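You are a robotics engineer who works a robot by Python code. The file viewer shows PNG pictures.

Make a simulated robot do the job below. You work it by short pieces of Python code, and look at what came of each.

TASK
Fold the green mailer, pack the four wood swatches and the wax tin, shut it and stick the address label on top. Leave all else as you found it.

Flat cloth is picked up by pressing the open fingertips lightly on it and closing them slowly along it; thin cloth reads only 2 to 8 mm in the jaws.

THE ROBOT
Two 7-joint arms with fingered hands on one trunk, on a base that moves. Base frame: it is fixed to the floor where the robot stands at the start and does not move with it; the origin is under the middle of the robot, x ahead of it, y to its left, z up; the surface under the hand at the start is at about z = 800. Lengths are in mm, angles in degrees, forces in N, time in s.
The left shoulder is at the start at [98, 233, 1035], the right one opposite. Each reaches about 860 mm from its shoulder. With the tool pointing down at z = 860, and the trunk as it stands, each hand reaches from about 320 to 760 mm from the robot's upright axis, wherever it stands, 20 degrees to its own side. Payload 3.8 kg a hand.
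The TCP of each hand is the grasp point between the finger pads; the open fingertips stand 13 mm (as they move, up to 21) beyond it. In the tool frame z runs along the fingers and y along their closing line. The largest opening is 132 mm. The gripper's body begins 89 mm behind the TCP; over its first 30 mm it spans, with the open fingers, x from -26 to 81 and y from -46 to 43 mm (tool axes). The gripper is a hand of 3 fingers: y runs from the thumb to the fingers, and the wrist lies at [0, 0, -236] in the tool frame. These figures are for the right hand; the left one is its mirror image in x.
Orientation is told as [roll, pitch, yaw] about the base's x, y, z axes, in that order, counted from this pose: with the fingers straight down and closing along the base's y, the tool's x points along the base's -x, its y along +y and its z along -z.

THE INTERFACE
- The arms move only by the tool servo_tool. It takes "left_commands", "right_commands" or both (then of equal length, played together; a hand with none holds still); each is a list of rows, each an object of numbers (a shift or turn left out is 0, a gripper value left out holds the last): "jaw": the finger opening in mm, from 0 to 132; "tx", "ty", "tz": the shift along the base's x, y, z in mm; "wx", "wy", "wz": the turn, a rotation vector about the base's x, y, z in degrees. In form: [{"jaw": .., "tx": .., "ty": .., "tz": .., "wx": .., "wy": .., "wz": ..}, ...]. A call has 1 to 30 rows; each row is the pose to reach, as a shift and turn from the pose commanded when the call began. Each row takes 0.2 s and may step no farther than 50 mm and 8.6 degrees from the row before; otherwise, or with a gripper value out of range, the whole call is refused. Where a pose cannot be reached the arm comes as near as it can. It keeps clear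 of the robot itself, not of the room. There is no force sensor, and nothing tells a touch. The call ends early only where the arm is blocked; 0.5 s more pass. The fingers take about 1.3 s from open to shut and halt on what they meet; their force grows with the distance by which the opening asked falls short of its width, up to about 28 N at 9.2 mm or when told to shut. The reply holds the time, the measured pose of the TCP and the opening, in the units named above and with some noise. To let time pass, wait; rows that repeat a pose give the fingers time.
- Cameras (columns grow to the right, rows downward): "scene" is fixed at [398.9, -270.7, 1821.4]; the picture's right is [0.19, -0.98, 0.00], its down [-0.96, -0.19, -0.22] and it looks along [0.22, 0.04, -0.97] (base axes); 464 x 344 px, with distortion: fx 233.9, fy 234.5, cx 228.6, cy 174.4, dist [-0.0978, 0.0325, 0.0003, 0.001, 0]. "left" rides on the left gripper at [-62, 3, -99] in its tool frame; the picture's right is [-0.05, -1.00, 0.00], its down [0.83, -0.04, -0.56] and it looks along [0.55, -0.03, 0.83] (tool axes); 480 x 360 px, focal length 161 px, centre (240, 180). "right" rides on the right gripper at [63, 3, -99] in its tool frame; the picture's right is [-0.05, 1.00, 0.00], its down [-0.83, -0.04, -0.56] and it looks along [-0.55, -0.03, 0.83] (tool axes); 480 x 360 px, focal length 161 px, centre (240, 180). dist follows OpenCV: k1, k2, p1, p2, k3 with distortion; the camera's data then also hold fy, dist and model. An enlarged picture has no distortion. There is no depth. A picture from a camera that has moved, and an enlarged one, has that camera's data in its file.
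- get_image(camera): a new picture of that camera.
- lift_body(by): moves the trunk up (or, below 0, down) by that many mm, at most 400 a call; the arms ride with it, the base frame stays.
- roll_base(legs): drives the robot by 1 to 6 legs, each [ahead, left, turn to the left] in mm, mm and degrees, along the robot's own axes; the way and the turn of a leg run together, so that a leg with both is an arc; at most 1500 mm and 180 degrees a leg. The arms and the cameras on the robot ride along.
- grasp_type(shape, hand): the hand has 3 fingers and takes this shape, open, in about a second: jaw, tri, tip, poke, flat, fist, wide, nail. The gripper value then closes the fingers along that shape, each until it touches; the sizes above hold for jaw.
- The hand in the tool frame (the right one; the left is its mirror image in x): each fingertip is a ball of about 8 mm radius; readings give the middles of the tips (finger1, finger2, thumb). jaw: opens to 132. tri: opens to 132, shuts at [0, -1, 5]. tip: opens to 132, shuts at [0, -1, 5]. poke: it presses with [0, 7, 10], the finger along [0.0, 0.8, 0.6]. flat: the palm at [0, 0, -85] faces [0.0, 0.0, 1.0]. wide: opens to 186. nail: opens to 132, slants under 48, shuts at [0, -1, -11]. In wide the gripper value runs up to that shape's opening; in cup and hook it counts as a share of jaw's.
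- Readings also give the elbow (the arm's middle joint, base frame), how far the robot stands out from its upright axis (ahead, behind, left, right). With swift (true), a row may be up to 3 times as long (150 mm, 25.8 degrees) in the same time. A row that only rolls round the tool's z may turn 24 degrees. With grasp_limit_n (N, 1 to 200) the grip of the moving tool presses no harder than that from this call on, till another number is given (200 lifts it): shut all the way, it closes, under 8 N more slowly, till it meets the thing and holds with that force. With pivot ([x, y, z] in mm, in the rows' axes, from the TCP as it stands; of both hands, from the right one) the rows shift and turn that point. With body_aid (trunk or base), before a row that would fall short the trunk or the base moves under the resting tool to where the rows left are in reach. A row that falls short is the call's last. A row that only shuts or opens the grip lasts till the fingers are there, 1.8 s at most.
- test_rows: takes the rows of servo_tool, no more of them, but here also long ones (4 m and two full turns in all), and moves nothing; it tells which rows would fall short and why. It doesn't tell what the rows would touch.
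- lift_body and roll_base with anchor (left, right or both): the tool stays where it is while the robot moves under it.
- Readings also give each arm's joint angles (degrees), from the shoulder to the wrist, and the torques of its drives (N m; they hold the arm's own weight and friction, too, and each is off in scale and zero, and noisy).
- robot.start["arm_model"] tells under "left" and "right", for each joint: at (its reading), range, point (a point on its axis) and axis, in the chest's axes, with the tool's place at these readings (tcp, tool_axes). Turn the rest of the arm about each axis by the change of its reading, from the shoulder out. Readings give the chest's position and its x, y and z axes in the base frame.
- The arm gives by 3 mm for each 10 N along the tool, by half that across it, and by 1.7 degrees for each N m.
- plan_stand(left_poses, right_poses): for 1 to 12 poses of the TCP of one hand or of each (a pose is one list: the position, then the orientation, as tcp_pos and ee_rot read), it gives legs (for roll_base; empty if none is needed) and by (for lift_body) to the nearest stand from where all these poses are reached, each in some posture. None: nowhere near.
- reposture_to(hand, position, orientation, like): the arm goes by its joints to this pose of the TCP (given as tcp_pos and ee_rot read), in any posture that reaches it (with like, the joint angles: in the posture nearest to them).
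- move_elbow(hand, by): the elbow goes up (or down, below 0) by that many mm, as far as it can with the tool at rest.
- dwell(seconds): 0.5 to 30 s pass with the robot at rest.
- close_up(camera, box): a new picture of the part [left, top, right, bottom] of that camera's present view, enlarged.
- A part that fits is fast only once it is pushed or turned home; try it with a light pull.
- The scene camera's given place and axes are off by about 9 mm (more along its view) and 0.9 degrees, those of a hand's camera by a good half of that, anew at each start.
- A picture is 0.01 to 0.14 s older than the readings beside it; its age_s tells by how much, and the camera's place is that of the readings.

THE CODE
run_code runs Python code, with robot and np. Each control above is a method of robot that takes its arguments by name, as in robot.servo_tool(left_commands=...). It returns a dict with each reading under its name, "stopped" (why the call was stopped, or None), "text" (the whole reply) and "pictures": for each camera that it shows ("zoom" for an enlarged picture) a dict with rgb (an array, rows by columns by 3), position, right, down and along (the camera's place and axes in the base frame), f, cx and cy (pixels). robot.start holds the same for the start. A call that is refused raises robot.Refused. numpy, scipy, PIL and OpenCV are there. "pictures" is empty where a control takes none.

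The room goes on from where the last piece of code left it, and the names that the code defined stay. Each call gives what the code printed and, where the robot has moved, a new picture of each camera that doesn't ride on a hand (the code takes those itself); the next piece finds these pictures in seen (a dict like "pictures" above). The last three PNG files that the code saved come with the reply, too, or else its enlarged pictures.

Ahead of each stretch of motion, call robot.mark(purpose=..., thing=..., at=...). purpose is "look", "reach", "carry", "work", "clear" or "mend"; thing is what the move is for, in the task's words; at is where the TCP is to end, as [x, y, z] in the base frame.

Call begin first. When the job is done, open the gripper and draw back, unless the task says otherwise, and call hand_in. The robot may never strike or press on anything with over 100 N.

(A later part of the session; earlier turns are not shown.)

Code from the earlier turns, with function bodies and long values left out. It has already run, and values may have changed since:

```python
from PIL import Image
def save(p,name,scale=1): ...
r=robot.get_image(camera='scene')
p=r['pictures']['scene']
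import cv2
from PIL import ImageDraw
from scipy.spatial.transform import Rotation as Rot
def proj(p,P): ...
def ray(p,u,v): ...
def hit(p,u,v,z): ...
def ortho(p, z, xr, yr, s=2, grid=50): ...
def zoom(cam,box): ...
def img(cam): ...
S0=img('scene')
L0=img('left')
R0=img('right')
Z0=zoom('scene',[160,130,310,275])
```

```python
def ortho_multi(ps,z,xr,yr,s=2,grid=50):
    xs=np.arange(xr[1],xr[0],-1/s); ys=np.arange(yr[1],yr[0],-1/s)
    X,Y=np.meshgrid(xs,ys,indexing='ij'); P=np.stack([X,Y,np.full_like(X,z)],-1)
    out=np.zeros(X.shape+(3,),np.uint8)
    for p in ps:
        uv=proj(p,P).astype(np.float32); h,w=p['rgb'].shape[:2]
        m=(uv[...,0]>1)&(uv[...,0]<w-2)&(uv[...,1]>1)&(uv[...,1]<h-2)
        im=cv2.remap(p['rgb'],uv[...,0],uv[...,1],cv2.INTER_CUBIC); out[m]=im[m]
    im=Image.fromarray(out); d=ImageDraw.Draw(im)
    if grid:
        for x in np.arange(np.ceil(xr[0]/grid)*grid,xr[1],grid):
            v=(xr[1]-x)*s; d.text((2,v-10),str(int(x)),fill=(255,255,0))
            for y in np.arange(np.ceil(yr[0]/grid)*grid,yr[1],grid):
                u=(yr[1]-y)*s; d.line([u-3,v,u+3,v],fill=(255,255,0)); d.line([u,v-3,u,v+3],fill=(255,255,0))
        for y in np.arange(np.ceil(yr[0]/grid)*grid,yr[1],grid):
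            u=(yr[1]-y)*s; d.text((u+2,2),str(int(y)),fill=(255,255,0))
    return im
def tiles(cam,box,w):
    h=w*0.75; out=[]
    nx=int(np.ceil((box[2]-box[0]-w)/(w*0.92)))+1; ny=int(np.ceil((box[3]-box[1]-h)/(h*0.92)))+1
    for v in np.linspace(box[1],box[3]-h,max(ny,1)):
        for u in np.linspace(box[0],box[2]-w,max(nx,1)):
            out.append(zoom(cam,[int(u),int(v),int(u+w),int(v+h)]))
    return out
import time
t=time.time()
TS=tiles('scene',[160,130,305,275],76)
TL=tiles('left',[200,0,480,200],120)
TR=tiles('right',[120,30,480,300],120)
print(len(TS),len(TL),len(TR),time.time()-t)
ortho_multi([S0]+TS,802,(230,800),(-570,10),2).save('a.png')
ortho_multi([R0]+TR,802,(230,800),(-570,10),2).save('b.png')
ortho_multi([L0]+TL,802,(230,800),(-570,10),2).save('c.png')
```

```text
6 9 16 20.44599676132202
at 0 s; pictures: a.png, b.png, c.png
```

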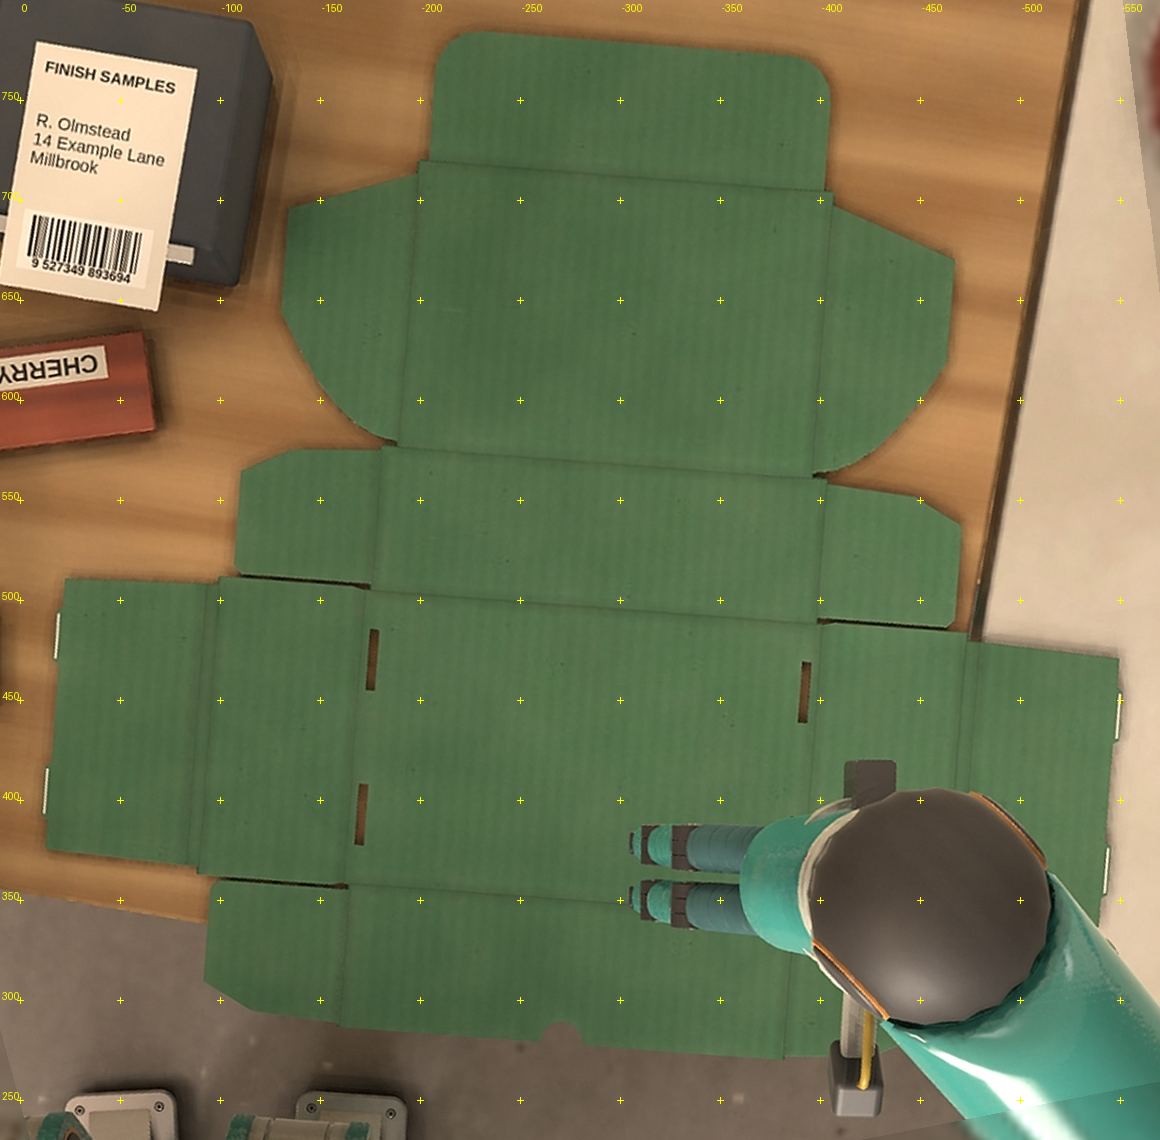

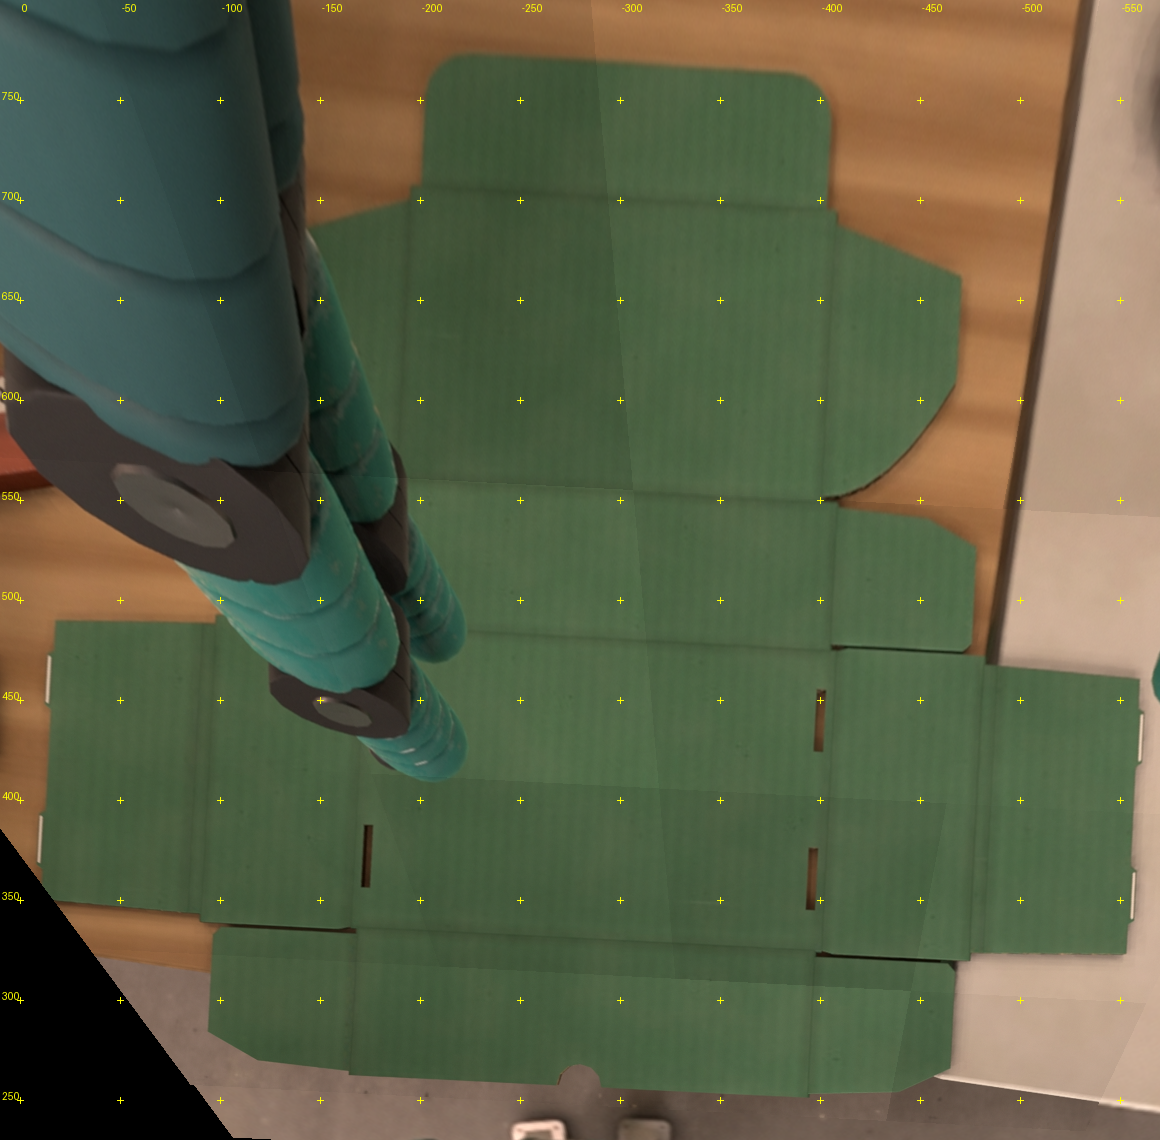

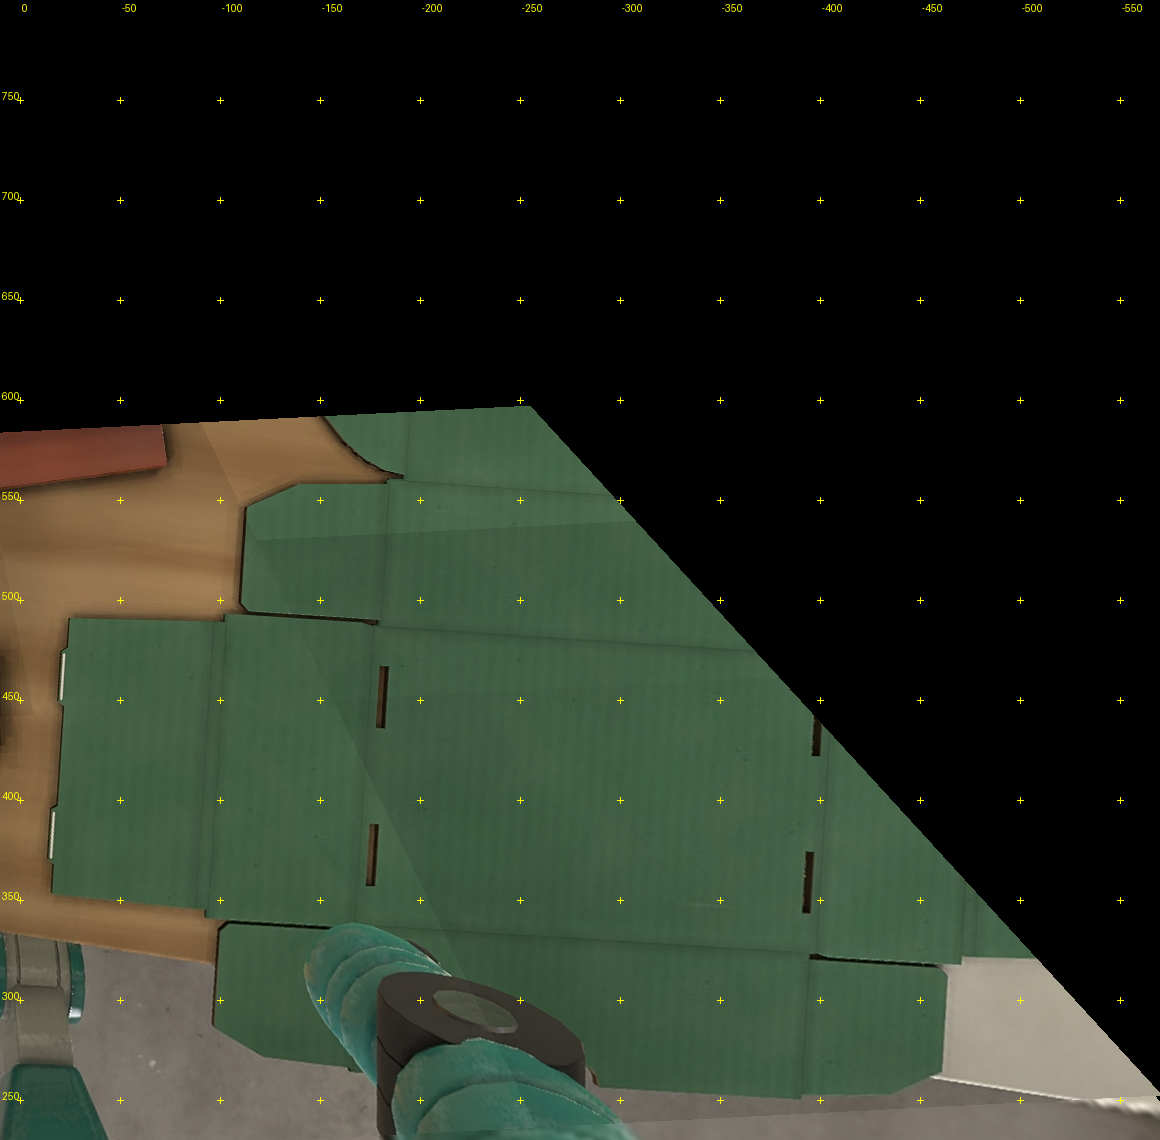

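```python
from scipy.optimize import least_squares
picks={
'Lin_far':dict(S=(65,579),R=(56,620),L=(69,618)),
'Lin_near':dict(S=(47,850),L=(52,892)),
'Lout_far':dict(S=(220,577),R=(216,615),L=(225,614)),
'Lout_near':dict(S=(197,874),R=(201,922),L=(206,917)),
'slotLn':dict(S=(361,814),R=(367,856),L=(372,854.5)),
'slotLf':dict(S=(372.5,659.5),L=(382,697)),
'slotRf':dict(S=(804.5,692),R=(819.5,720.5)),
'slotRn':dict(R=(812,879),L=(808,882)),
'earFL1':dict(S=(204,980),R=(208,1031),L=(213,1025)),
'earFL2':dict(S=(252,1010),R=(258,1060),L=(262,1056)),
'frontR':dict(S=(784,1059),R=(808,1097),L=(801,1098)),
'earFR':dict(R=(950,1068),L=(942,1065)),
'Rin_far':dict(S=(1119,659),R=(1139,679)),
'flapR':dict(S=(954,260),R=(962,277)),
'lidR':dict(S=(833,193),R=(837,211)),
'lidL':dict(S=(419,160),R=(411,185)),
'earBR':dict(S=(961,524),R=(976,547)),
'earBL':dict(S=(241,471),L=(246,507)),
'earBL2':dict(S=(293,449),L=(298,484)),
'Rout_far':dict(S=(967,633),R=(985,656)),
'Rout_near':dict(R=(970,961),L=(962,964)),
}
cams={'S':S0,'R':R0,'L':L0}
def camR(p): return np.stack([p['right'],p['down'],p['along']],1)
obs=[]
for n,d in picks.items():
    for c,(u,v) in d.items():
        P=np.array([800-v/2,10-u/2,802.]); q=camR(cams[c]).T@(P-cams[c]['position']); obs.append((n,c,q/np.linalg.norm(q)))
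names=list(picks)
def corr(p,e):
    R=camR(p); R2=R@Rot.from_rotvec(np.radians(e[3:])).as_matrix()
    q=dict(p); q['position']=p['position']+R@e[:3]; q['right'],q['down'],q['along']=R2[:,0],R2[:,1],R2[:,2]; return q
def resid(x,flat):
    E={c:x[6*i:6*i+6] for i,c in enumerate('SRL')}; z0=x[18]; pts=x[19:].reshape(-1,3); r=[]
    C={c:corr(cams[c],E[c]) for c in 'SRL'}
    for n,c,d in obs:
        P=pts[names.index(n)]; dd=camR(C[c])@d; w=P-C[c]['position']; r+=list(np.cross(dd,w)/0.4)
    for c in 'SRL':
        s=(6,0.6) if c=='S' else (3,0.35)
        r+=list(E[c][:3]/s[0])+list(E[c][3:]/s[1])
    for n in names:
        r.append((pts[names.index(n)][2]-z0)/(0.2 if n.startswith('slot') else flat))
    return np.array(r)
x0=np.concatenate([np.zeros(18),[802]]+[[800-list(d.values())[-1][1]/2,10-list(d.values())[-1][0]/2,802] for d in picks.values()])
for flat in (10,1):
    sol=least_squares(resid,x0,args=(flat,)); x=sol.x
    print(flat,sol.cost,x[:18].reshape(3,6).round(2),x[18])
    for n,P in zip(names,x[19:].reshape(-1,3)): print(n,P.round(1))
    print(np.sqrt(np.diag(np.linalg.inv(sol.jac.T@sol.jac)))[:22].round(2))
```

```text
10 18.678616362602245 [[ 3.31  3.64 -8.53 -0.71 -0.22 -0.76]
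 [ 3.56  1.43  2.41  0.08 -0.4   0.34]
 [ 2.27  1.    1.46  0.02  0.31 -0.01]] 806.878976040403
Lin_far [490.  -26.8 806.8]
Lin_near [354.2 -19.1 805.2]
Lout_far [ 492.1 -104.1  806.4]
Lout_near [342.8 -94.8 806.3]
slotLn [ 374.1 -176.6  806.9]
slotLf [ 451.6 -181.3  806.9]
slotRf [ 438.4 -397.9  806.9]
slotRn [ 360.8 -393.4  806.9]
earFL1 [289.6 -98.5 806.7]
earFL2 [ 274.9 -122.7  806.9]
frontR [ 254.  -390.5  806.5]
earFR [ 268.8 -460.9  806.1]
Rin_far [ 457.4 -554.9  806.7]
flapR [ 655.5 -469.6  805.9]
lidR [ 688.1 -408.6  805.9]
lidL [ 701.3 -201.1  806.3]
earBR [ 523.7 -475.4  805.5]
earBL [ 545.1 -114.2  806.4]
earBL2 [ 556.5 -140.   806.2]
Rout_far [ 469.1 -478.9  807.2]
Rout_near [ 320.2 -470.5  806.6]
[4.7  4.68 4.49 0.28 0.27 0.23 2.5  2.36 2.18 0.24 0.2  0.2  2.56 2.4
 2.19 0.26 0.17 0.2  3.2  2.49 2.41 3.37]
1 20.313412477540375 [[ 3.98  3.71 -8.41 -0.7  -0.26 -0.76]
 [ 3.76  1.27  2.37 -0.01 -0.39  0.34]
 [ 2.32  0.95  1.32  0.02  0.31 -0.02]] 806.8543219787787
Lin_far [490.1 -26.7 807.1]
Lin_near [354.5 -19.  806.1]
Lout_far [ 492.3 -104.   806.7]
Lout_near [343.  -94.7 806.5]
slotLn [ 374.3 -176.5  806.9]
slotLf [ 451.8 -181.2  806.9]
slotRf [ 438.7 -397.7  806.9]
slotRn [ 361.  -393.3  806.9]
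earFL1 [289.8 -98.5 806.8]
earFL2 [ 275.1 -122.7  807. ]
frontR [ 254.3 -390.3  806.7]
earFR [ 269.2 -460.5  806.4]
Rin_far [ 457.7 -554.6  806.9]
flapR [ 655.5 -469.2  806.7]
lidR [ 688.  -408.3  806.7]
lidL [ 701.3 -200.9  807. ]
earBR [ 523.7 -475.   806.3]
earBL [ 545.2 -114.1  806.7]
earBL2 [ 556.6 -139.9  806.6]
Rout_far [ 469.4 -478.7  807.2]
Rout_near [ 320.4 -470.2  806.8]
[4.65 4.62 4.47 0.26 0.26 0.22 2.49 2.33 2.14 0.12 0.16 0.19 2.55 2.37
 2.15 0.2  0.15 0.19 3.12 2.33 2.35 3.2 ]
at 0 s; pictures: none, as the robot has not moved
```

```python
CE={'scene':x[0:6].copy(),'right':x[6:12].copy(),'left':x[12:18].copy()}
def C(p,cam): return corr(p,CE[cam])
def planeview(ps,O,A,B,ar,br,s=2,grid=20):
    # picture: up=+A, left=+B
    a=np.arange(ar[1],ar[0],-1/s); b=np.arange(br[1],br[0],-1/s)
    X,Y=np.meshgrid(a,b,indexing='ij'); P=np.asarray(O)+X[...,None]*np.asarray(A)+Y[...,None]*np.asarray(B)
    out=np.zeros(X.shape+(3,),np.uint8)
    for p in ps:
        uv=proj(p,P).astype(np.float32); h,w=p['rgb'].shape[:2]
        m=(uv[...,0]>1)&(uv[...,0]<w-2)&(uv[...,1]>1)&(uv[...,1]<h-2)
        im=cv2.remap(p['rgb'],uv[...,0],uv[...,1],cv2.INTER_CUBIC); out[m]=im[m]
    im=Image.fromarray(out); d=ImageDraw.Draw(im)
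    if grid:
        for x_ in np.arange(np.ceil(ar[0]/grid)*grid,ar[1],grid):
            v=(ar[1]-x_)*s; d.text((2,v-10),str(int(x_)),fill=(255,255,0))
            for y in np.arange(np.ceil(br[0]/grid)*grid,br[1],grid):
                u=(br[1]-y)*s; d.line([u-2,v,u+2,v],fill=(255,255,0)); d.line([u,v-2,u,v+2],fill=(255,255,0))
        for y in np.arange(np.ceil(br[0]/grid)*grid,br[1],grid):
            u=(br[1]-y)*s; d.text((u+2,2),str(int(y)),fill=(255,255,0))
    return im
th=np.radians(-3.46); U=np.array([np.cos(th),np.sin(th),0]); V=np.array([-np.sin(th),np.cos(th),0]); O=np.array([406.45,-287.2,806.8])
planeview([C(p,'scene') for p in [S0]+TS],O,U,V,(-160,370),(-280,280),2.5,20).save('a.png')
save(zoom('scene',[165,120,225,165]),'b.png',2)
save(zoom('right',[370,225,450,285]),'c.png',2)
```

```text
at 0 s; pictures: a.png, b.png, c.png
```

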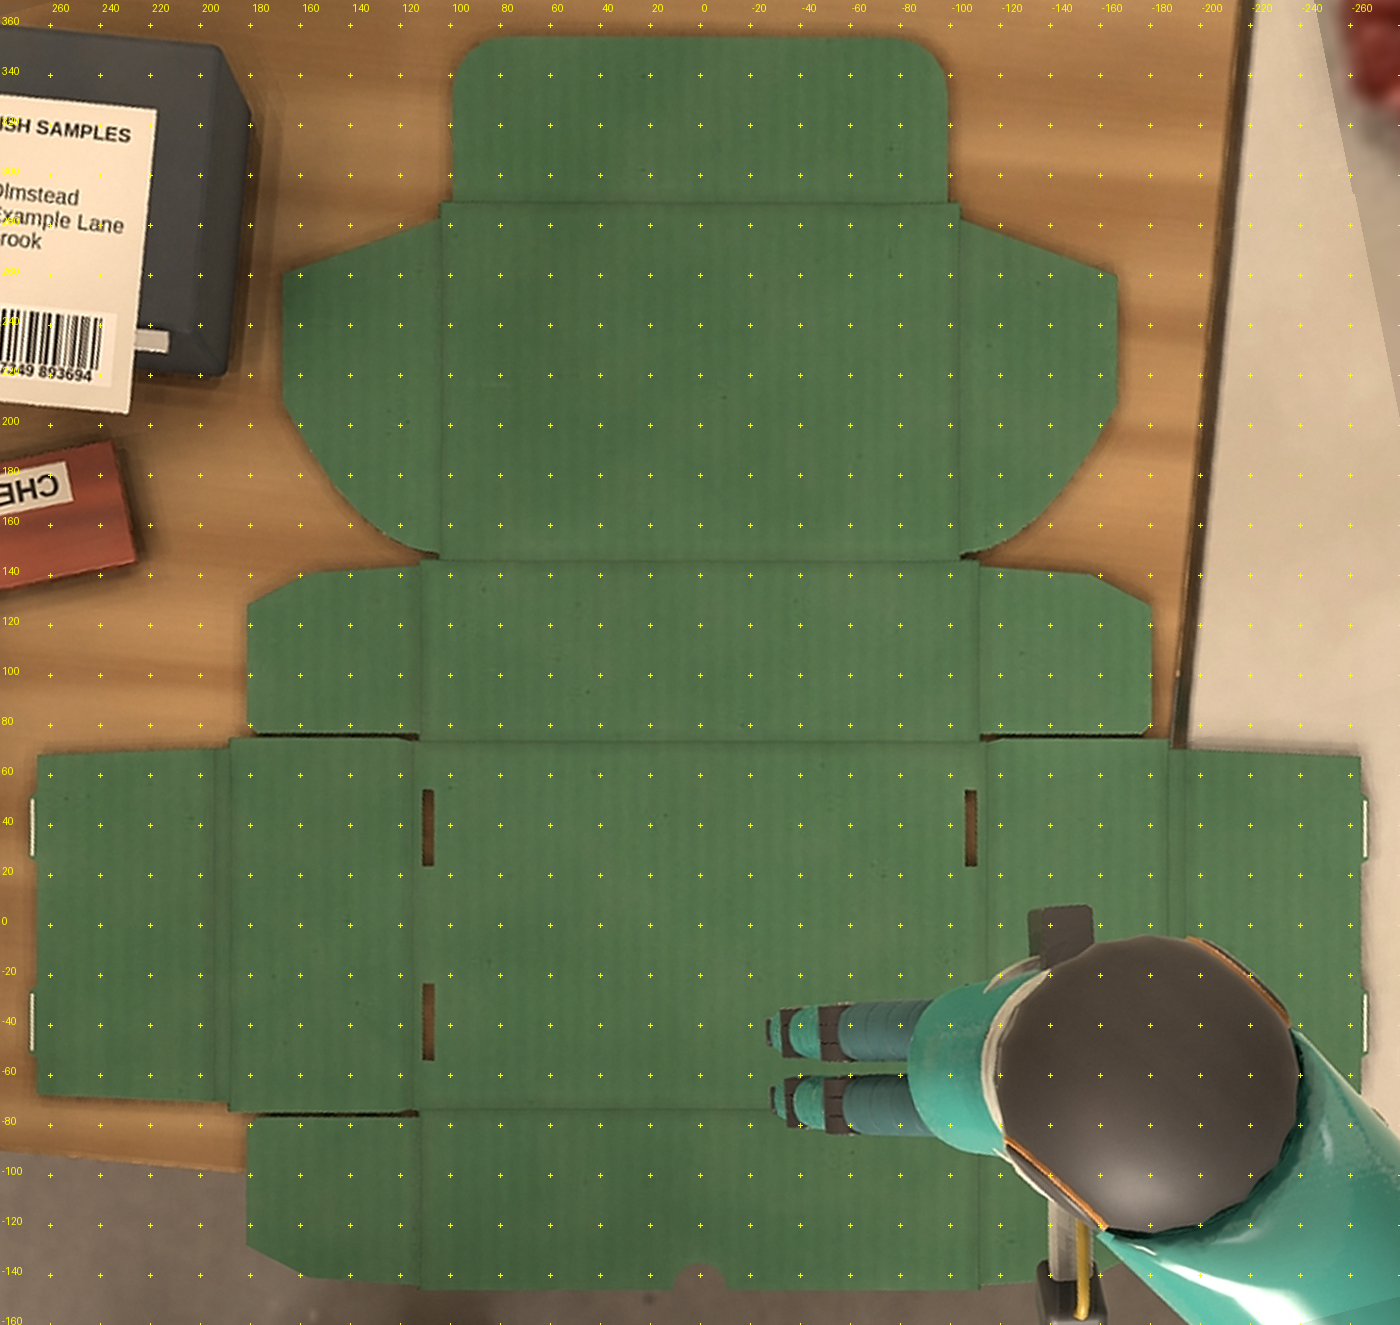

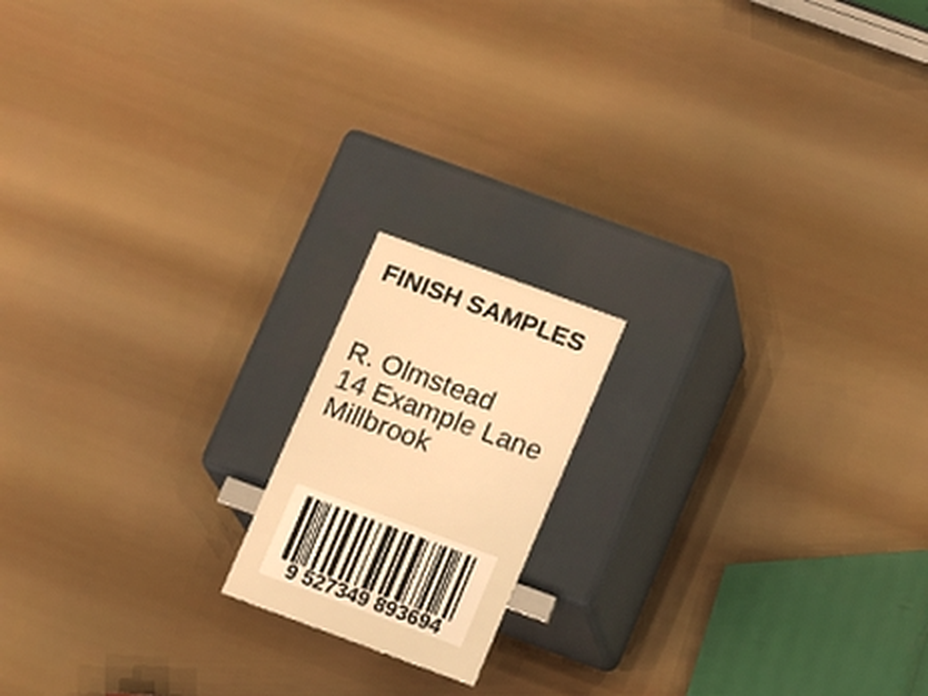

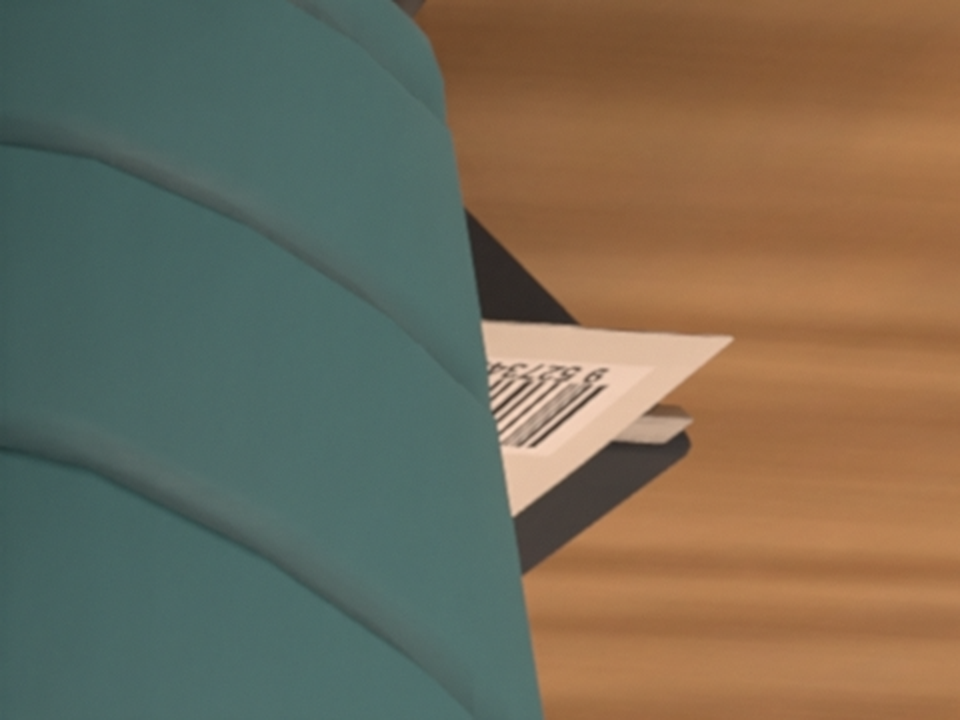

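```python
AM=robot.start['arm_model']
def fk_chest(h,q,full=False):
    m=AM[h]; R=np.eye(3); t=np.zeros(3); pts=[]; axs=[]
    for i in range(7):
        a=np.array(m['axis'][i]); a=a/np.linalg.norm(a); p=np.array(m['point'][i])
        pts.append(R@p+t); axs.append(R@a)
        Ri=Rot.from_rotvec(a*np.radians(q[i]-m['at'][i])).as_matrix()
        t=R@(p-Ri@p)+t; R=R@Ri
    P=R@np.array(m['tcp'])+t; Rt=R@np.array(m['tool_axes']).T
    return (P,Rt,np.array(pts),np.array(axs)) if full else (P,Rt)
R00=np.diag([-1.,1,-1])
def rpy2R(r): return Rot.from_euler('xyz',r,degrees=True).as_matrix()@R00
def R2rpy(R): return Rot.from_matrix(R@R00.T).as_euler('xyz',degrees=True)
st=robot.start
cp=np.array(st['chest position']); cR=np.array(st['chest axes']).T
for h in ('left','right'):
    P,Rt,pts,axs=fk_chest(h,st[h+'_joint angles'],True); print(h,cp+cR@P,R2rpy(cR@Rt)); print((cp+pts@cR.T).round(0))
    print(np.linalg.norm(np.diff(pts,axis=0),axis=1))
Sc=C(S0,'scene')
for n,(u,v,z) in dict(ebony=(365,424,820),cherry=(545,513,820),pickled=(471,590,820),wax=(801,349,825),walnut=(852,375,820),posterL=(500,312,804),posterR=(745,395,804),tabFR=(940,338,804),tabFL=(443,170,804)).items():
    print(n,hit(Sc,u/3-.33,v/3-.33,z).round(0))
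# finger joints from the left picture (thumb in plane x=0 of the tool)
def toolpt(p,tcp,Rt,u,v,xp):
    d=Rt.T@ray(p,u,v); o=Rt.T@(p['position']-tcp); return o+d*(xp-o[0])/d[0]
Lc=C(L0,'left'); tcp=np.array(st['left_tcp_pos']); Rt=rpy2R(st['left_ee_rot'])
for n,(u,v,xp) in dict(th_tip=(682,352,0),th_j3=(713,361,-10),th_j2=(750,436,-11),f_tip=(250,305,-12),f_j3=(202,306,-22),f_j2=(142,379,-23)).items():
    print(n,toolpt(Lc,tcp,Rt,u/2,v/2,xp).round(1))
```

```text
left [ 433.41454785   67.28916204 1027.14053868] [ 0.0154052   0.00071586 -0.09023426]
[[  68.  174. 1015.]
 [  97.  232. 1035.]
 [ 180.  272. 1065.]
 [ 382.  338. 1147.]
 [ 417.  256. 1192.]
 [ 433.   67. 1263.]
 [ 433.   67. 1208.]]
[ 69.01108607  96.67150563 227.64773225  99.70506507 202.30175481
  55.03389864]
right [ 349.78775563 -390.09767724  972.71264511] [-0.07120373 -0.03222439 -0.02078787]
[[  68. -174. 1015.]
 [  75. -243. 1012.]
 [  87. -338. 1025.]
 [ 141. -554. 1071.]
 [ 218. -517. 1123.]
 [ 350. -390. 1209.]
 [ 350. -390. 1154.]]
[ 68.99956522  96.69405359 227.61331244  99.68921707 202.39525686
  54.94815738]
ebony [660. 294. 820.]
cherry [581. -20. 820.]
pickled [447.  59. 820.]
wax [ 916. -346.  825.]
walnut [ 892. -432.  820.]
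posterL [893. 142. 804.]
posterR [ 831. -275.  804.]
tabFR [ 995. -565.  804.]
tabFL [1141.  319.  804.]
th_tip [  0.  -79.4   7. ]
th_j3 [-10.  -73.6 -14.6]
th_j2 [-11.  -61.3 -47.1]
f_tip [-12.   78.9   5.9]
f_j3 [-22.   75.1 -16.8]
f_j2 [-23.   62.3 -49.9]
at 0 s; pictures: none, as the robot has not moved
```

```python
def ik(h,P,Rt,q0,cp,cR,iters=60,qref=None,wn=0.0):
    lo,hi=np.array(AM[h]['range']).T; q=np.array(q0,float)
    Pc=cR.T@(np.asarray(P)-cp); Rc=cR.T@Rt
    for _ in range(iters):
        p,R,pts,axs=fk_chest(h,q,True)
        e=np.concatenate([Pc-p,200*Rot.from_matrix(Rc@R.T).as_rotvec()])
        J=np.concatenate([np.cross(axs,p-pts).T,200*axs.T])
        dq=J.T@np.linalg.solve(J@J.T+100*np.eye(6),e)
        if wn:
            N=np.eye(7)-np.linalg.pinv(J)@J; mid=(lo+hi)/2; s=(q-mid)/((hi-lo)/2)
            dq+=N@(-wn*s**5)
        q=np.clip(q+np.degrees(np.clip(dq,-.3,.3)),lo,hi)
        if not wn and np.linalg.norm(e)<0.05: break
    p,R,pts,axs=fk_chest(h,q,True)
    e=np.concatenate([Pc-p,200*Rot.from_matrix(Rc@R.T).as_rotvec()])
    return q,np.linalg.norm(e),np.min(np.minimum(q-lo,hi-q)),cp+cR@pts[3]
def ori(zdir,ydir):
    z=np.array(zdir,float); z/=np.linalg.norm(z); y=np.array(ydir,float); y-=z*(y@z); y/=np.linalg.norm(y); return np.stack([np.cross(y,z),y,z],1)
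s=lambda a:np.sin(np.radians(a)); c=lambda a:np.cos(np.radians(a))
tests=[('right','frontwall hook45',(-90,-20,45),ori((1,0,-1),(1,0,1))),
('right','frontwall side',(-140,-20,0),ori((.5,.5,-.7),(1,0,1))),
('right','vert yaw0 edge',(0,-265,10),ori((0,0,-1),(0,1,0))),
('right','vert yaw0 flap',(230,-160,10),ori((0,0,-1),(0,1,0))),
('right','vert yaw0 top',(0,-100,150),ori((0,0,-1),(0,1,0))),
('right','vert yaw-90',(-73,-100,50),ori((0,0,-1),(1,0,0))),
('right','vert yaw90',(-73,-100,50),ori((0,0,-1),(-1,0,0))),
('right','vert yaw180',(0,-100,50),ori((0,0,-1),(0,-1,0))),
('left','hold yaw0',(0,50,12),ori((0,0,-1),(0,1,0))),
('left','hold yaw180',(0,50,12),ori((0,0,-1),(0,-1,0))),
('left','hold yaw180 tilt',(20,50,12),ori((s(30),0,-c(30)),(0,-1,0))),
('left','hold yaw0 tilt',(20,50,12),ori((s(30),0,-c(30)),(0,1,0))),
]
for D in (480,530):
  for dz in (0,120):
    print('D',D,'dz',dz)
    for h,n,p,R in tests:
        q,e,m,el=ik(h,np.array([D+p[0],p[1],807+p[2]]),R,st[h+'_joint angles'],cp+[0,0,dz],cR,wn=0.1)
        print('  ',h,n,q.round(0),round(e,1),round(m),el.round(0))
```

```text
D 480 dz 0
   right frontwall hook45 [-38. 147.  83. 144.  62. -98. 142.] 212.8 0 [ 305. -408. 1155.]
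   right frontwall side [-50. 147.  72. 144.  25. -63. 128.] 130.6 0 [ 316. -419. 1107.]
   right vert yaw0 edge [-31. 138.  57. 106. 112. -68. -43.] 0.0 9 [ 269. -450. 1156.]
   right vert yaw0 flap [-51. 147.  78.  56. 112. -79. -55.] 242.8 0 [ 317. -418. 1109.]
   right vert yaw0 top [-29. 147.  82.  93. 121. -88. -28.] 70.1 0 [ 291. -403. 1183.]
   right vert yaw-90 [-34. 147.  78. 116. 113. -73.  77.] 38.1 0 [ 300. -406. 1165.]
   right vert yaw90 [ -35.  147.   78.  116.  112.  -74. -102.] 37.8 0 [ 301. -406. 1163.]
   right vert yaw180 [-36. 147.  75. 100. 114. -74. 156.] 76.0 0 [ 303. -408. 1157.]
   left hold yaw0 [125.  52. -84. 105. -81.  83. -10.] 0.0 32 [ 400.  336. 1087.]
   left hold yaw180 [ 116.   50.  -73.  105.  -86.   91. -172.] 59.7 0 [ 404.  339. 1049.]
   left hold yaw180 tilt [ 140.   51. -105.  125. -112.   70. -160.] 0.0 12 [ 386.  319. 1154.]
   left hold yaw0 tilt [ 126.   53.  -89.  125. -115.   82.   15.] 0.0 19 [ 397.  341. 1092.]
D 480 dz 120
   right frontwall hook45 [  36.    1.  -48.  136.  -38. -108.   36.] 0.1 7 [ 113. -205.  812.]
   right frontwall side [ 31.  34. -43. 144.   7. -79.  52.] 20.1 0 [ 118. -389.  846.]
   right vert yaw0 edge [-47. 145.  54. 103. 103. -52. -39.] 0.0 2 [ 307. -430. 1233.]
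   right vert yaw0 flap [-59. 147.  73.  58. 109. -66. -52.] 280.9 0 [ 318. -427. 1199.]
   right vert yaw0 top [-41. 147.  78. 101. 110. -74. -23.] 78.8 0 [ 309. -411. 1263.]
   right vert yaw-90 [-49. 147.  73. 117.  95. -63.  85.] 77.0 0 [ 316. -418. 1232.]
   right vert yaw90 [-49. 147.  73. 117.  95. -63. -95.] 76.9 0 [ 316. -418. 1232.]
   right vert yaw180 [-50. 147.  73. 102. 101. -64. 161.] 112.4 0 [ 316. -419. 1229.]
   left hold yaw0 [112.  47. -88. 103. -95.  75.  -9.] 0.0 40 [ 407.  329. 1133.]
   left hold yaw180 [ 117.   47.  -95.  103.  -91.   70. -172.] 57.3 0 [ 409.  322. 1158.]
   left hold yaw180 tilt [ 132.   41. -118.  120. -129.   63. -146.] 0.0 24 [ 412.  276. 1217.]
   left hold yaw0 tilt [ 114.   46.  -98.  120. -133.   77.   20.] 0.0 24 [ 408.  325. 1137.]
D 530 dz 0
   right frontwall hook45 [-41. 147.  82. 138.  58. -92. 130.] 183.7 0 [ 308. -410. 1146.]
   right frontwall side [-49. 147.  71. 144.  29. -54. 123.] 42.3 0 [ 316. -418. 1112.]
   right vert yaw0 edge [-38. 144.  62.  92. 114. -70. -50.] 0.0 3 [ 296. -428. 1143.]
   right vert yaw0 flap [-51. 147.  77.  47. 112. -80. -59.] 305.3 0 [ 317. -419. 1108.]
   right vert yaw0 top [-32. 147.  82.  82. 119. -89. -35.] 110.8 0 [ 297. -404. 1172.]
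   right vert yaw-90 [-37. 147.  78. 105. 112. -75.  70.] 61.1 0 [ 304. -408. 1155.]
   right vert yaw90 [ -38.  147.   79.  105.  112.  -76. -110.] 60.9 0 [ 305. -408. 1153.]
   right vert yaw180 [-40. 147.  77.  89. 114. -77. 149.] 113.1 0 [ 308. -410. 1145.]
   left hold yaw0 [125.  49. -85.  93. -80.  84. -19.] 0.0 31 [ 405.  320. 1084.]
   left hold yaw180 [ 117.   47.  -73.   93.  -87.   91. -172.] 91.5 0 [ 409.  323. 1046.]
   left hold yaw180 tilt [ 141.   50. -108.  115. -109.   65. -168.] 0.0 4 [ 387.  315. 1155.]
   left hold yaw0 tilt [ 124.   52.  -88.  116. -115.   79.    5.] 0.0 28 [ 399.  341. 1083.]
D 530 dz 120
   right frontwall hook45 [ -64.  147.   76.  139.   35. -105.  136.] 280.2 0 [ 317. -431. 1183.]
   right frontwall side [-58. 130.  55. 133.  91. -12.  57.] 173.4 8 [ 247. -497. 1208.]
   right vert yaw0 edge [-52. 147.  60.  90. 108. -56. -48.] 20.8 0 [ 316. -424. 1215.]
   right vert yaw0 flap [-59. 147.  73.  50. 111. -68. -57.] 339.2 0 [ 318. -427. 1199.]
   right vert yaw0 top [-43. 147.  79.  90. 111. -76. -30.] 116.3 0 [ 311. -412. 1255.]
   right vert yaw-90 [-50. 147.  74. 107.  98. -64.  75.] 98.6 0 [ 316. -419. 1228.]
   right vert yaw90 [ -51.  147.   74.  107.   98.  -64. -105.] 98.5 0 [ 316. -419. 1228.]
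   right vert yaw180 [-52. 147.  74.  91. 104. -65. 153.] 148.2 0 [ 317. -420. 1223.]
   left hold yaw0 [112.  44. -87.  90. -92.  76. -18.] 0.0 39 [ 411.  314. 1131.]
   left hold yaw180 [ 115.   44.  -90.   91.  -90.   73. -172.] 91.6 0 [ 412.  311. 1141.]
   left hold yaw180 tilt [ 133.   40. -121.  110. -125.   55. -154.] 0.0 18 [ 411.  271. 1224.]
   left hold yaw0 tilt [ 113.   46.  -95.  111. -130.   72.   12.] 0.0 33 [ 408.  327. 1134.]
at 0 s; pictures: none, as the robot has not moved
```

```python
save(zoom('scene',[85,150,165,210]),'a.png',2.2)
save(zoom('scene',[225,220,305,280]),'b.png',2.2)
rng=np.random.default_rng(0)
def sols(h,P,R,cp,cR,n=25):
    lo,hi=np.array(AM[h]['range']).T; out=[]
    for _ in range(n):
        q,e,m,el=ik(h,P,R,rng.uniform(lo,hi),cp,cR,iters=80,wn=0.15)
        if e<1 and not any(np.abs(q-o[0]).max()<15 for o in out): out.append((q,m,el))
    return sorted(out,key=lambda o:-o[1])
for h,P,R in [('right',(520,-100,830),ori((0,0,-1),(0,1,0))),('right',(520,-100,830),ori((0,0,-1),(0,-1,0))),('left',(520,100,830),ori((0,0,-1),(0,-1,0)))]:
    print(h,R2rpy(R))
    for q,m,el in sols(h,np.array(P),R,cp,cR): print('  ',q.round(0),round(m),el.round(0))
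```

```text
right [0. 0. 0.]
   [122.  57. -81. 100.  99. -86. -21.] 29 [ 388. -368. 1081.]
   [128.  58. -90. 100. -77.  81. 158.] 14 [ 385. -363. 1109.]
right [  0.   0. 180.]
   [124.  57. -84. 100. -80.  84. -21.] 31 [ 387. -367. 1091.]
   [125.  58. -85. 100. 101. -83. 159.] 13 [ 386. -366. 1096.]
left [  0.   0. 180.]
   [122.  57. -81. 100.  99. -86. -21.] 29 [ 388.  368. 1081.]
   [131.  58. -94. 100. -75.  78. 158.] 14 [ 383.  360. 1121.]
at 0 s; pictures: a.png, b.png
```

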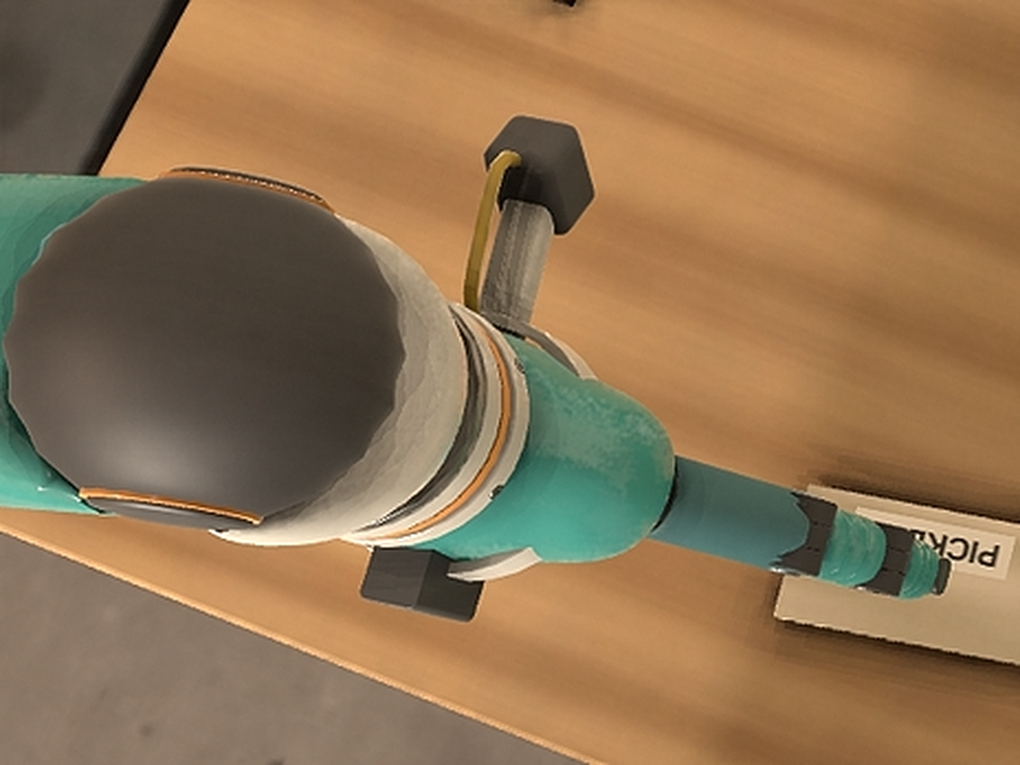

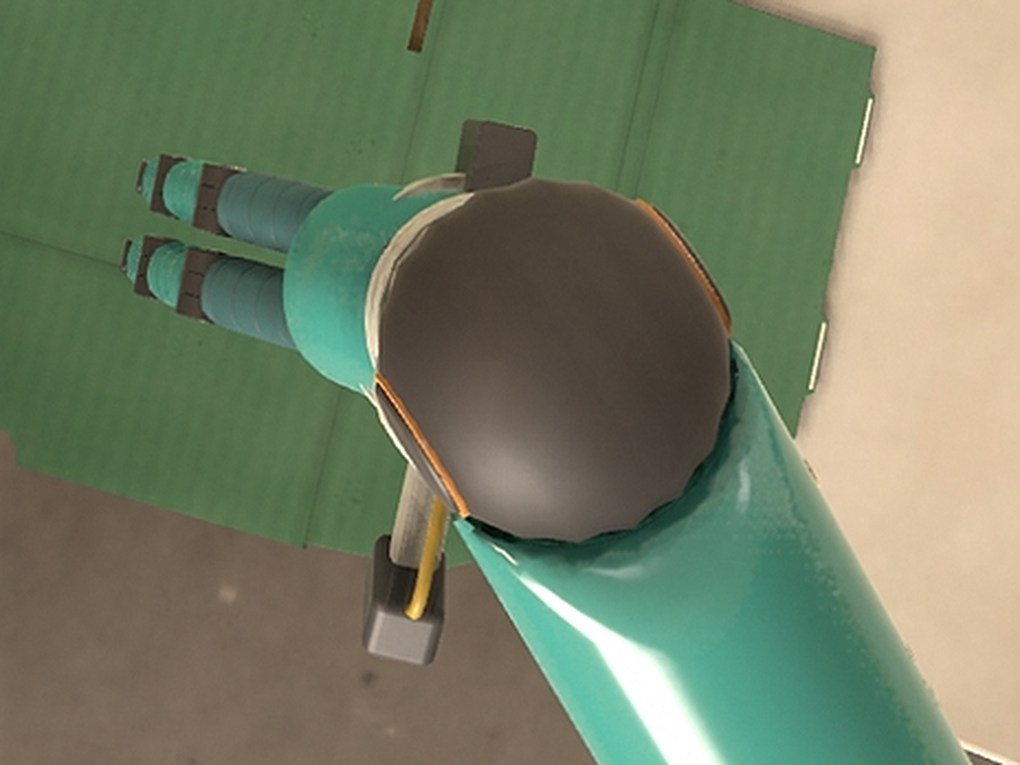

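```python
qQ=[122,57,-81,100,99,-86,-21]; qP=[124,57,-84,100,-80,84,-21]
def tilt(az,t,roll=0,hand='right'):
    # fingers point towards azimuth az (deg from +x), t from straight down; roll = yaw of the hand before tilting
    Ry=Rot.from_euler('z',roll,degrees=True).as_matrix()
    ax=np.array([s(az),-c(az),0]); return Rot.from_rotvec(ax*np.radians(t)).as_matrix()@Ry@R00
tests=[('right','fw start',(-151,-32,-34),tilt(0,45)),
('right','fw start az20',(-151,-32,-34),tilt(20,45,20)),
('right','fw end',(-65,-32,45),tilt(0,45)),
('right','earF end',(-25,-100,35),tilt(80,40,0)),
('right','edge',(0,-265,10),tilt(0,0)),
('right','flap',(200,-145,10),tilt(0,0)),
('right','flap t15',(200,-145,10),tilt(0,15)),
('right','earB start',(90,-165,35),tilt(90,45,0)),
('right','top',(0,-100,150),tilt(0,0)),
('right','top2',(0,-100,200),tilt(0,0)),
('right','lid',(100,0,250),tilt(30,50)),
('left','hold',(5,55,12),tilt(0,0)),
]
for D in (490,530):
  for dz in (0,100):
    print('D',D,'dz',dz)
    for h,n,p,R in tests:
        q,e,m,el=ik(h,np.array([D+p[0],p[1],807+p[2]]),R,qQ if h=='right' else qP,cp+[0,0,dz],cR,wn=0.1)
        print('  ',h,n,q.round(0),round(e,1),round(m),el.round(0))
```

```text
D 490 dz 0
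   right fw start [ 143.   15. -112.  144.   56.  -97.   77.] 17.9 0 [ 387. -121. 1129.]
   right fw start az20 [ 130.   31. -113.  144.   31. -101.   50.] 87.6 0 [ 418. -225. 1077.]
   right fw end [139.  41. -98. 142.  58. -95.  44.] 0.0 2 [ 400. -262. 1147.]
   right earF end [ 89.  83. -54. 124. 104. -52. -31.] 0.0 20 [ 280. -503. 1025.]
   right edge [112.  84. -78. 112.  98. -84. -36.] 0.0 31 [ 292. -488. 1081.]
   right flap [120.  38. -78.  43.  94. -91. -59.] 0.0 24 [ 419. -272. 1048.]
   right flap t15 [117.  51. -78.  71.  83. -79. -42.] 0.0 36 [ 403. -341. 1050.]
   right earB start [ 84.  69. -41.  86. 117. -74. -60.] 0.0 41 [ 316. -468.  969.]
   right top [136.  61. -78. 100. 112. -96. -19.] 0.0 19 [ 367. -369. 1151.]
   right top2 [ 141.   60.  -77.   95.  115. -101.  -21.] 0.0 14 [ 361. -361. 1174.]
   right lid [128.  59. -62. 110.  71. -74.  -5.] 0.0 34 [ 376. -372. 1124.]
   left hold [126.  52. -86. 102. -80.  82. -13.] 0.0 33 [ 399.  336. 1092.]
D 490 dz 100
   right fw start [ 124.   10. -124.  136.   40. -102.   76.] 0.0 8 [ 401. -121. 1111.]
   right fw start az20 [  93.   36. -108.  144.    2. -105.   22.] 0.0 0 [ 380. -309.  984.]
   right fw end [ 127.   33. -109.  137.   41.  -96.   51.] 0.0 7 [ 420. -236. 1166.]
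   right earF end [ 80.  77. -61. 121.  93. -43. -34.] 0.0 23 [ 282. -498. 1078.]
   right edge [101.  79. -80. 111.  88. -74. -34.] 0.0 33 [ 304. -484. 1135.]
   right flap [111.  34. -77.  39.  89. -83. -61.] 0.0 32 [ 418. -264. 1091.]
   right flap t15 [108.  47. -78.  69.  77. -70. -41.] 0.0 45 [ 404. -336. 1095.]
   right earB start [ 76.  64. -43.  82. 113. -68. -68.] 0.0 47 [ 309. -459. 1022.]
   right top [125.  60. -80. 107. 102. -87. -16.] 0.0 28 [ 379. -378. 1201.]
   right top2 [131.  61. -79. 104. 107. -92. -18.] 0.0 23 [ 373. -375. 1227.]
   right lid [119.  60. -68. 117.  58. -68.   3.] 0.0 27 [ 381. -384. 1179.]
   left hold [116.  48. -89. 101. -91.  75. -12.] 0.0 40 [ 407.  330. 1133.]
D 530 dz 0
   right fw start [ 137.   25. -112.  144.   50.  -97.   65.] 0.0 0 [ 407. -179. 1113.]
   right fw start az20 [ 120.   43. -105.  144.   27.  -97.   32.] 58.3 0 [ 415. -299. 1039.]
   right fw end [134.  45. -95. 137.  54. -93.  35.] 0.0 7 [ 402. -291. 1127.]
   right earF end [ 91.  78. -54. 115. 106. -55. -36.] 0.0 29 [ 299. -489. 1013.]
   right edge [114.  79. -79. 103.  98. -85. -41.] 0.0 30 [ 314. -471. 1077.]
   right flap [124.  17. -74.   2.  88. -91. -84.] 38.8 0 [ 410. -149. 1044.]
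   right flap t15 [117.  43. -76.  55.  83. -79. -52.] 0.0 36 [ 414. -302. 1041.]
   right earB start [ 89.  63. -42.  73. 115. -79. -64.] 0.0 36 [ 343. -438.  966.]
   right top [136.  57. -80.  90. 110. -97. -26.] 0.0 18 [ 376. -353. 1148.]
   right top2 [ 141.   56.  -80.   85.  113. -102.  -28.] 0.0 13 [ 370. -342. 1172.]
   right lid [127.  57. -62. 101.  71. -72. -12.] 0.0 43 [ 384. -360. 1116.]
   left hold [126.  49. -86.  92. -79.  82. -21.] 0.0 33 [ 404.  322. 1089.]
D 530 dz 100
   right fw start [ 118.   21. -118.  134.   32. -102.   61.] 0.0 10 [ 416. -190. 1091.]
   right fw start az20 [  92.   42. -102.  141.    4.  -96.   16.] 0.0 3 [ 376. -340.  996.]
   right fw end [ 122.   39. -104.  132.   38.  -94.   39.] 0.0 12 [ 419. -275. 1145.]
   right earF end [ 81.  73. -59. 112.  97. -47. -41.] 0.0 32 [ 298. -484. 1066.]
   right edge [102.  75. -80. 101.  89. -75. -40.] 0.0 40 [ 323. -467. 1129.]
   right flap [116.  12. -73.   2.  88. -82. -86.] 74.7 0 [ 404. -136. 1091.]
   right flap t15 [109.  39. -76.  52.  78. -70. -52.] 0.0 45 [ 413. -295. 1087.]
   right earB start [ 81.  57. -42.  69. 111. -74. -72.] 0.0 41 [ 336. -426. 1016.]
   right top [125.  57. -81.  97. 102. -88. -23.] 0.0 27 [ 387. -363. 1198.]
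   right top2 [130.  57. -80.  94. 106. -92. -24.] 0.0 23 [ 382. -359. 1223.]
   right lid [118.  58. -67. 109.  60. -64.  -4.] 0.0 35 [ 387. -374. 1172.]
   left hold [116.  45. -89.  91. -89.  75. -20.] 0.0 40 [ 411.  317. 1130.]
at 0 s; pictures: none, as the robot has not moved
```

```python
robot.mark(purpose='reach',thing='green mailer',at=[406,-287,900])
r=robot.lift_body(by=100); print(r['stopped'],r['chest position'],r['chest axes'])
dx,dy=-123,-256; a=np.radians(-3.46/2)
r=robot.roll_base(legs=[[dx*np.cos(a)+dy*np.sin(a),-dx*np.sin(a)+dy*np.cos(a),-3.46]]); print(r['text'])
last=r
```

```text
None [22.5, 0.2, 1128.7] [[0.9398, 0.0001, -0.3416], [0.0, 1.0, 0.0001], [0.3416, -0.0001, 0.9398]]
time: 5.1
left_tcp_pos: [313.0, -217.6, 1126.5]
left_ee_rot: [0.0, 0.0, -3.4]
left_finger_gap: 131.8
left_shape: jaw
left_fingertips: [[-12.1, 74.0, 5.5], [11.8, 73.7, 4.4], [0.3, -75.3, 3.6]]
left_joint angles: [116.8, 47.3, -51.1, 96.2, -72.4, 115.1, -8.5]
left_joint torques: [14.33, 5.16, 5.84, -0.15, 0.02, 0.14, 0.07]
left_elbow: [261.0, 45.4, 1229.1]
right_tcp_pos: [201.3, -667.5, 1074.2]
right_ee_rot: [0.1, -0.2, -3.6]
right_finger_gap: 132.0
right_shape: jaw
right_fingertips: [[12.0, 74.2, 5.0], [-11.4, 73.7, 5.6], [-0.6, -75.0, 4.3]]
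right_joint angles: [29.7, 106.0, 17.0, 115.4, 115.4, -105.6, -51.4]
right_joint torques: [5.51, 10.71, 5.51, -2.17, 0.1, -0.03, 0.1]
right_elbow: [-46.0, -808.2, 1217.0]
trunk travel left (down, up): [-426.0, 56.0]
robot x, y, heading: [-124.9, -256.8, -3.3]
stands out: [521.0, 280.0, 396.0, 619.0]
chest position: [-101.3, -259.7, 1129.0]
chest axes: [[0.9385, -0.0561, -0.3408], [0.0597, 0.9982, 0.0003], [0.3402, -0.0206, 0.9401]]
at 5 s; pictures: scene
```

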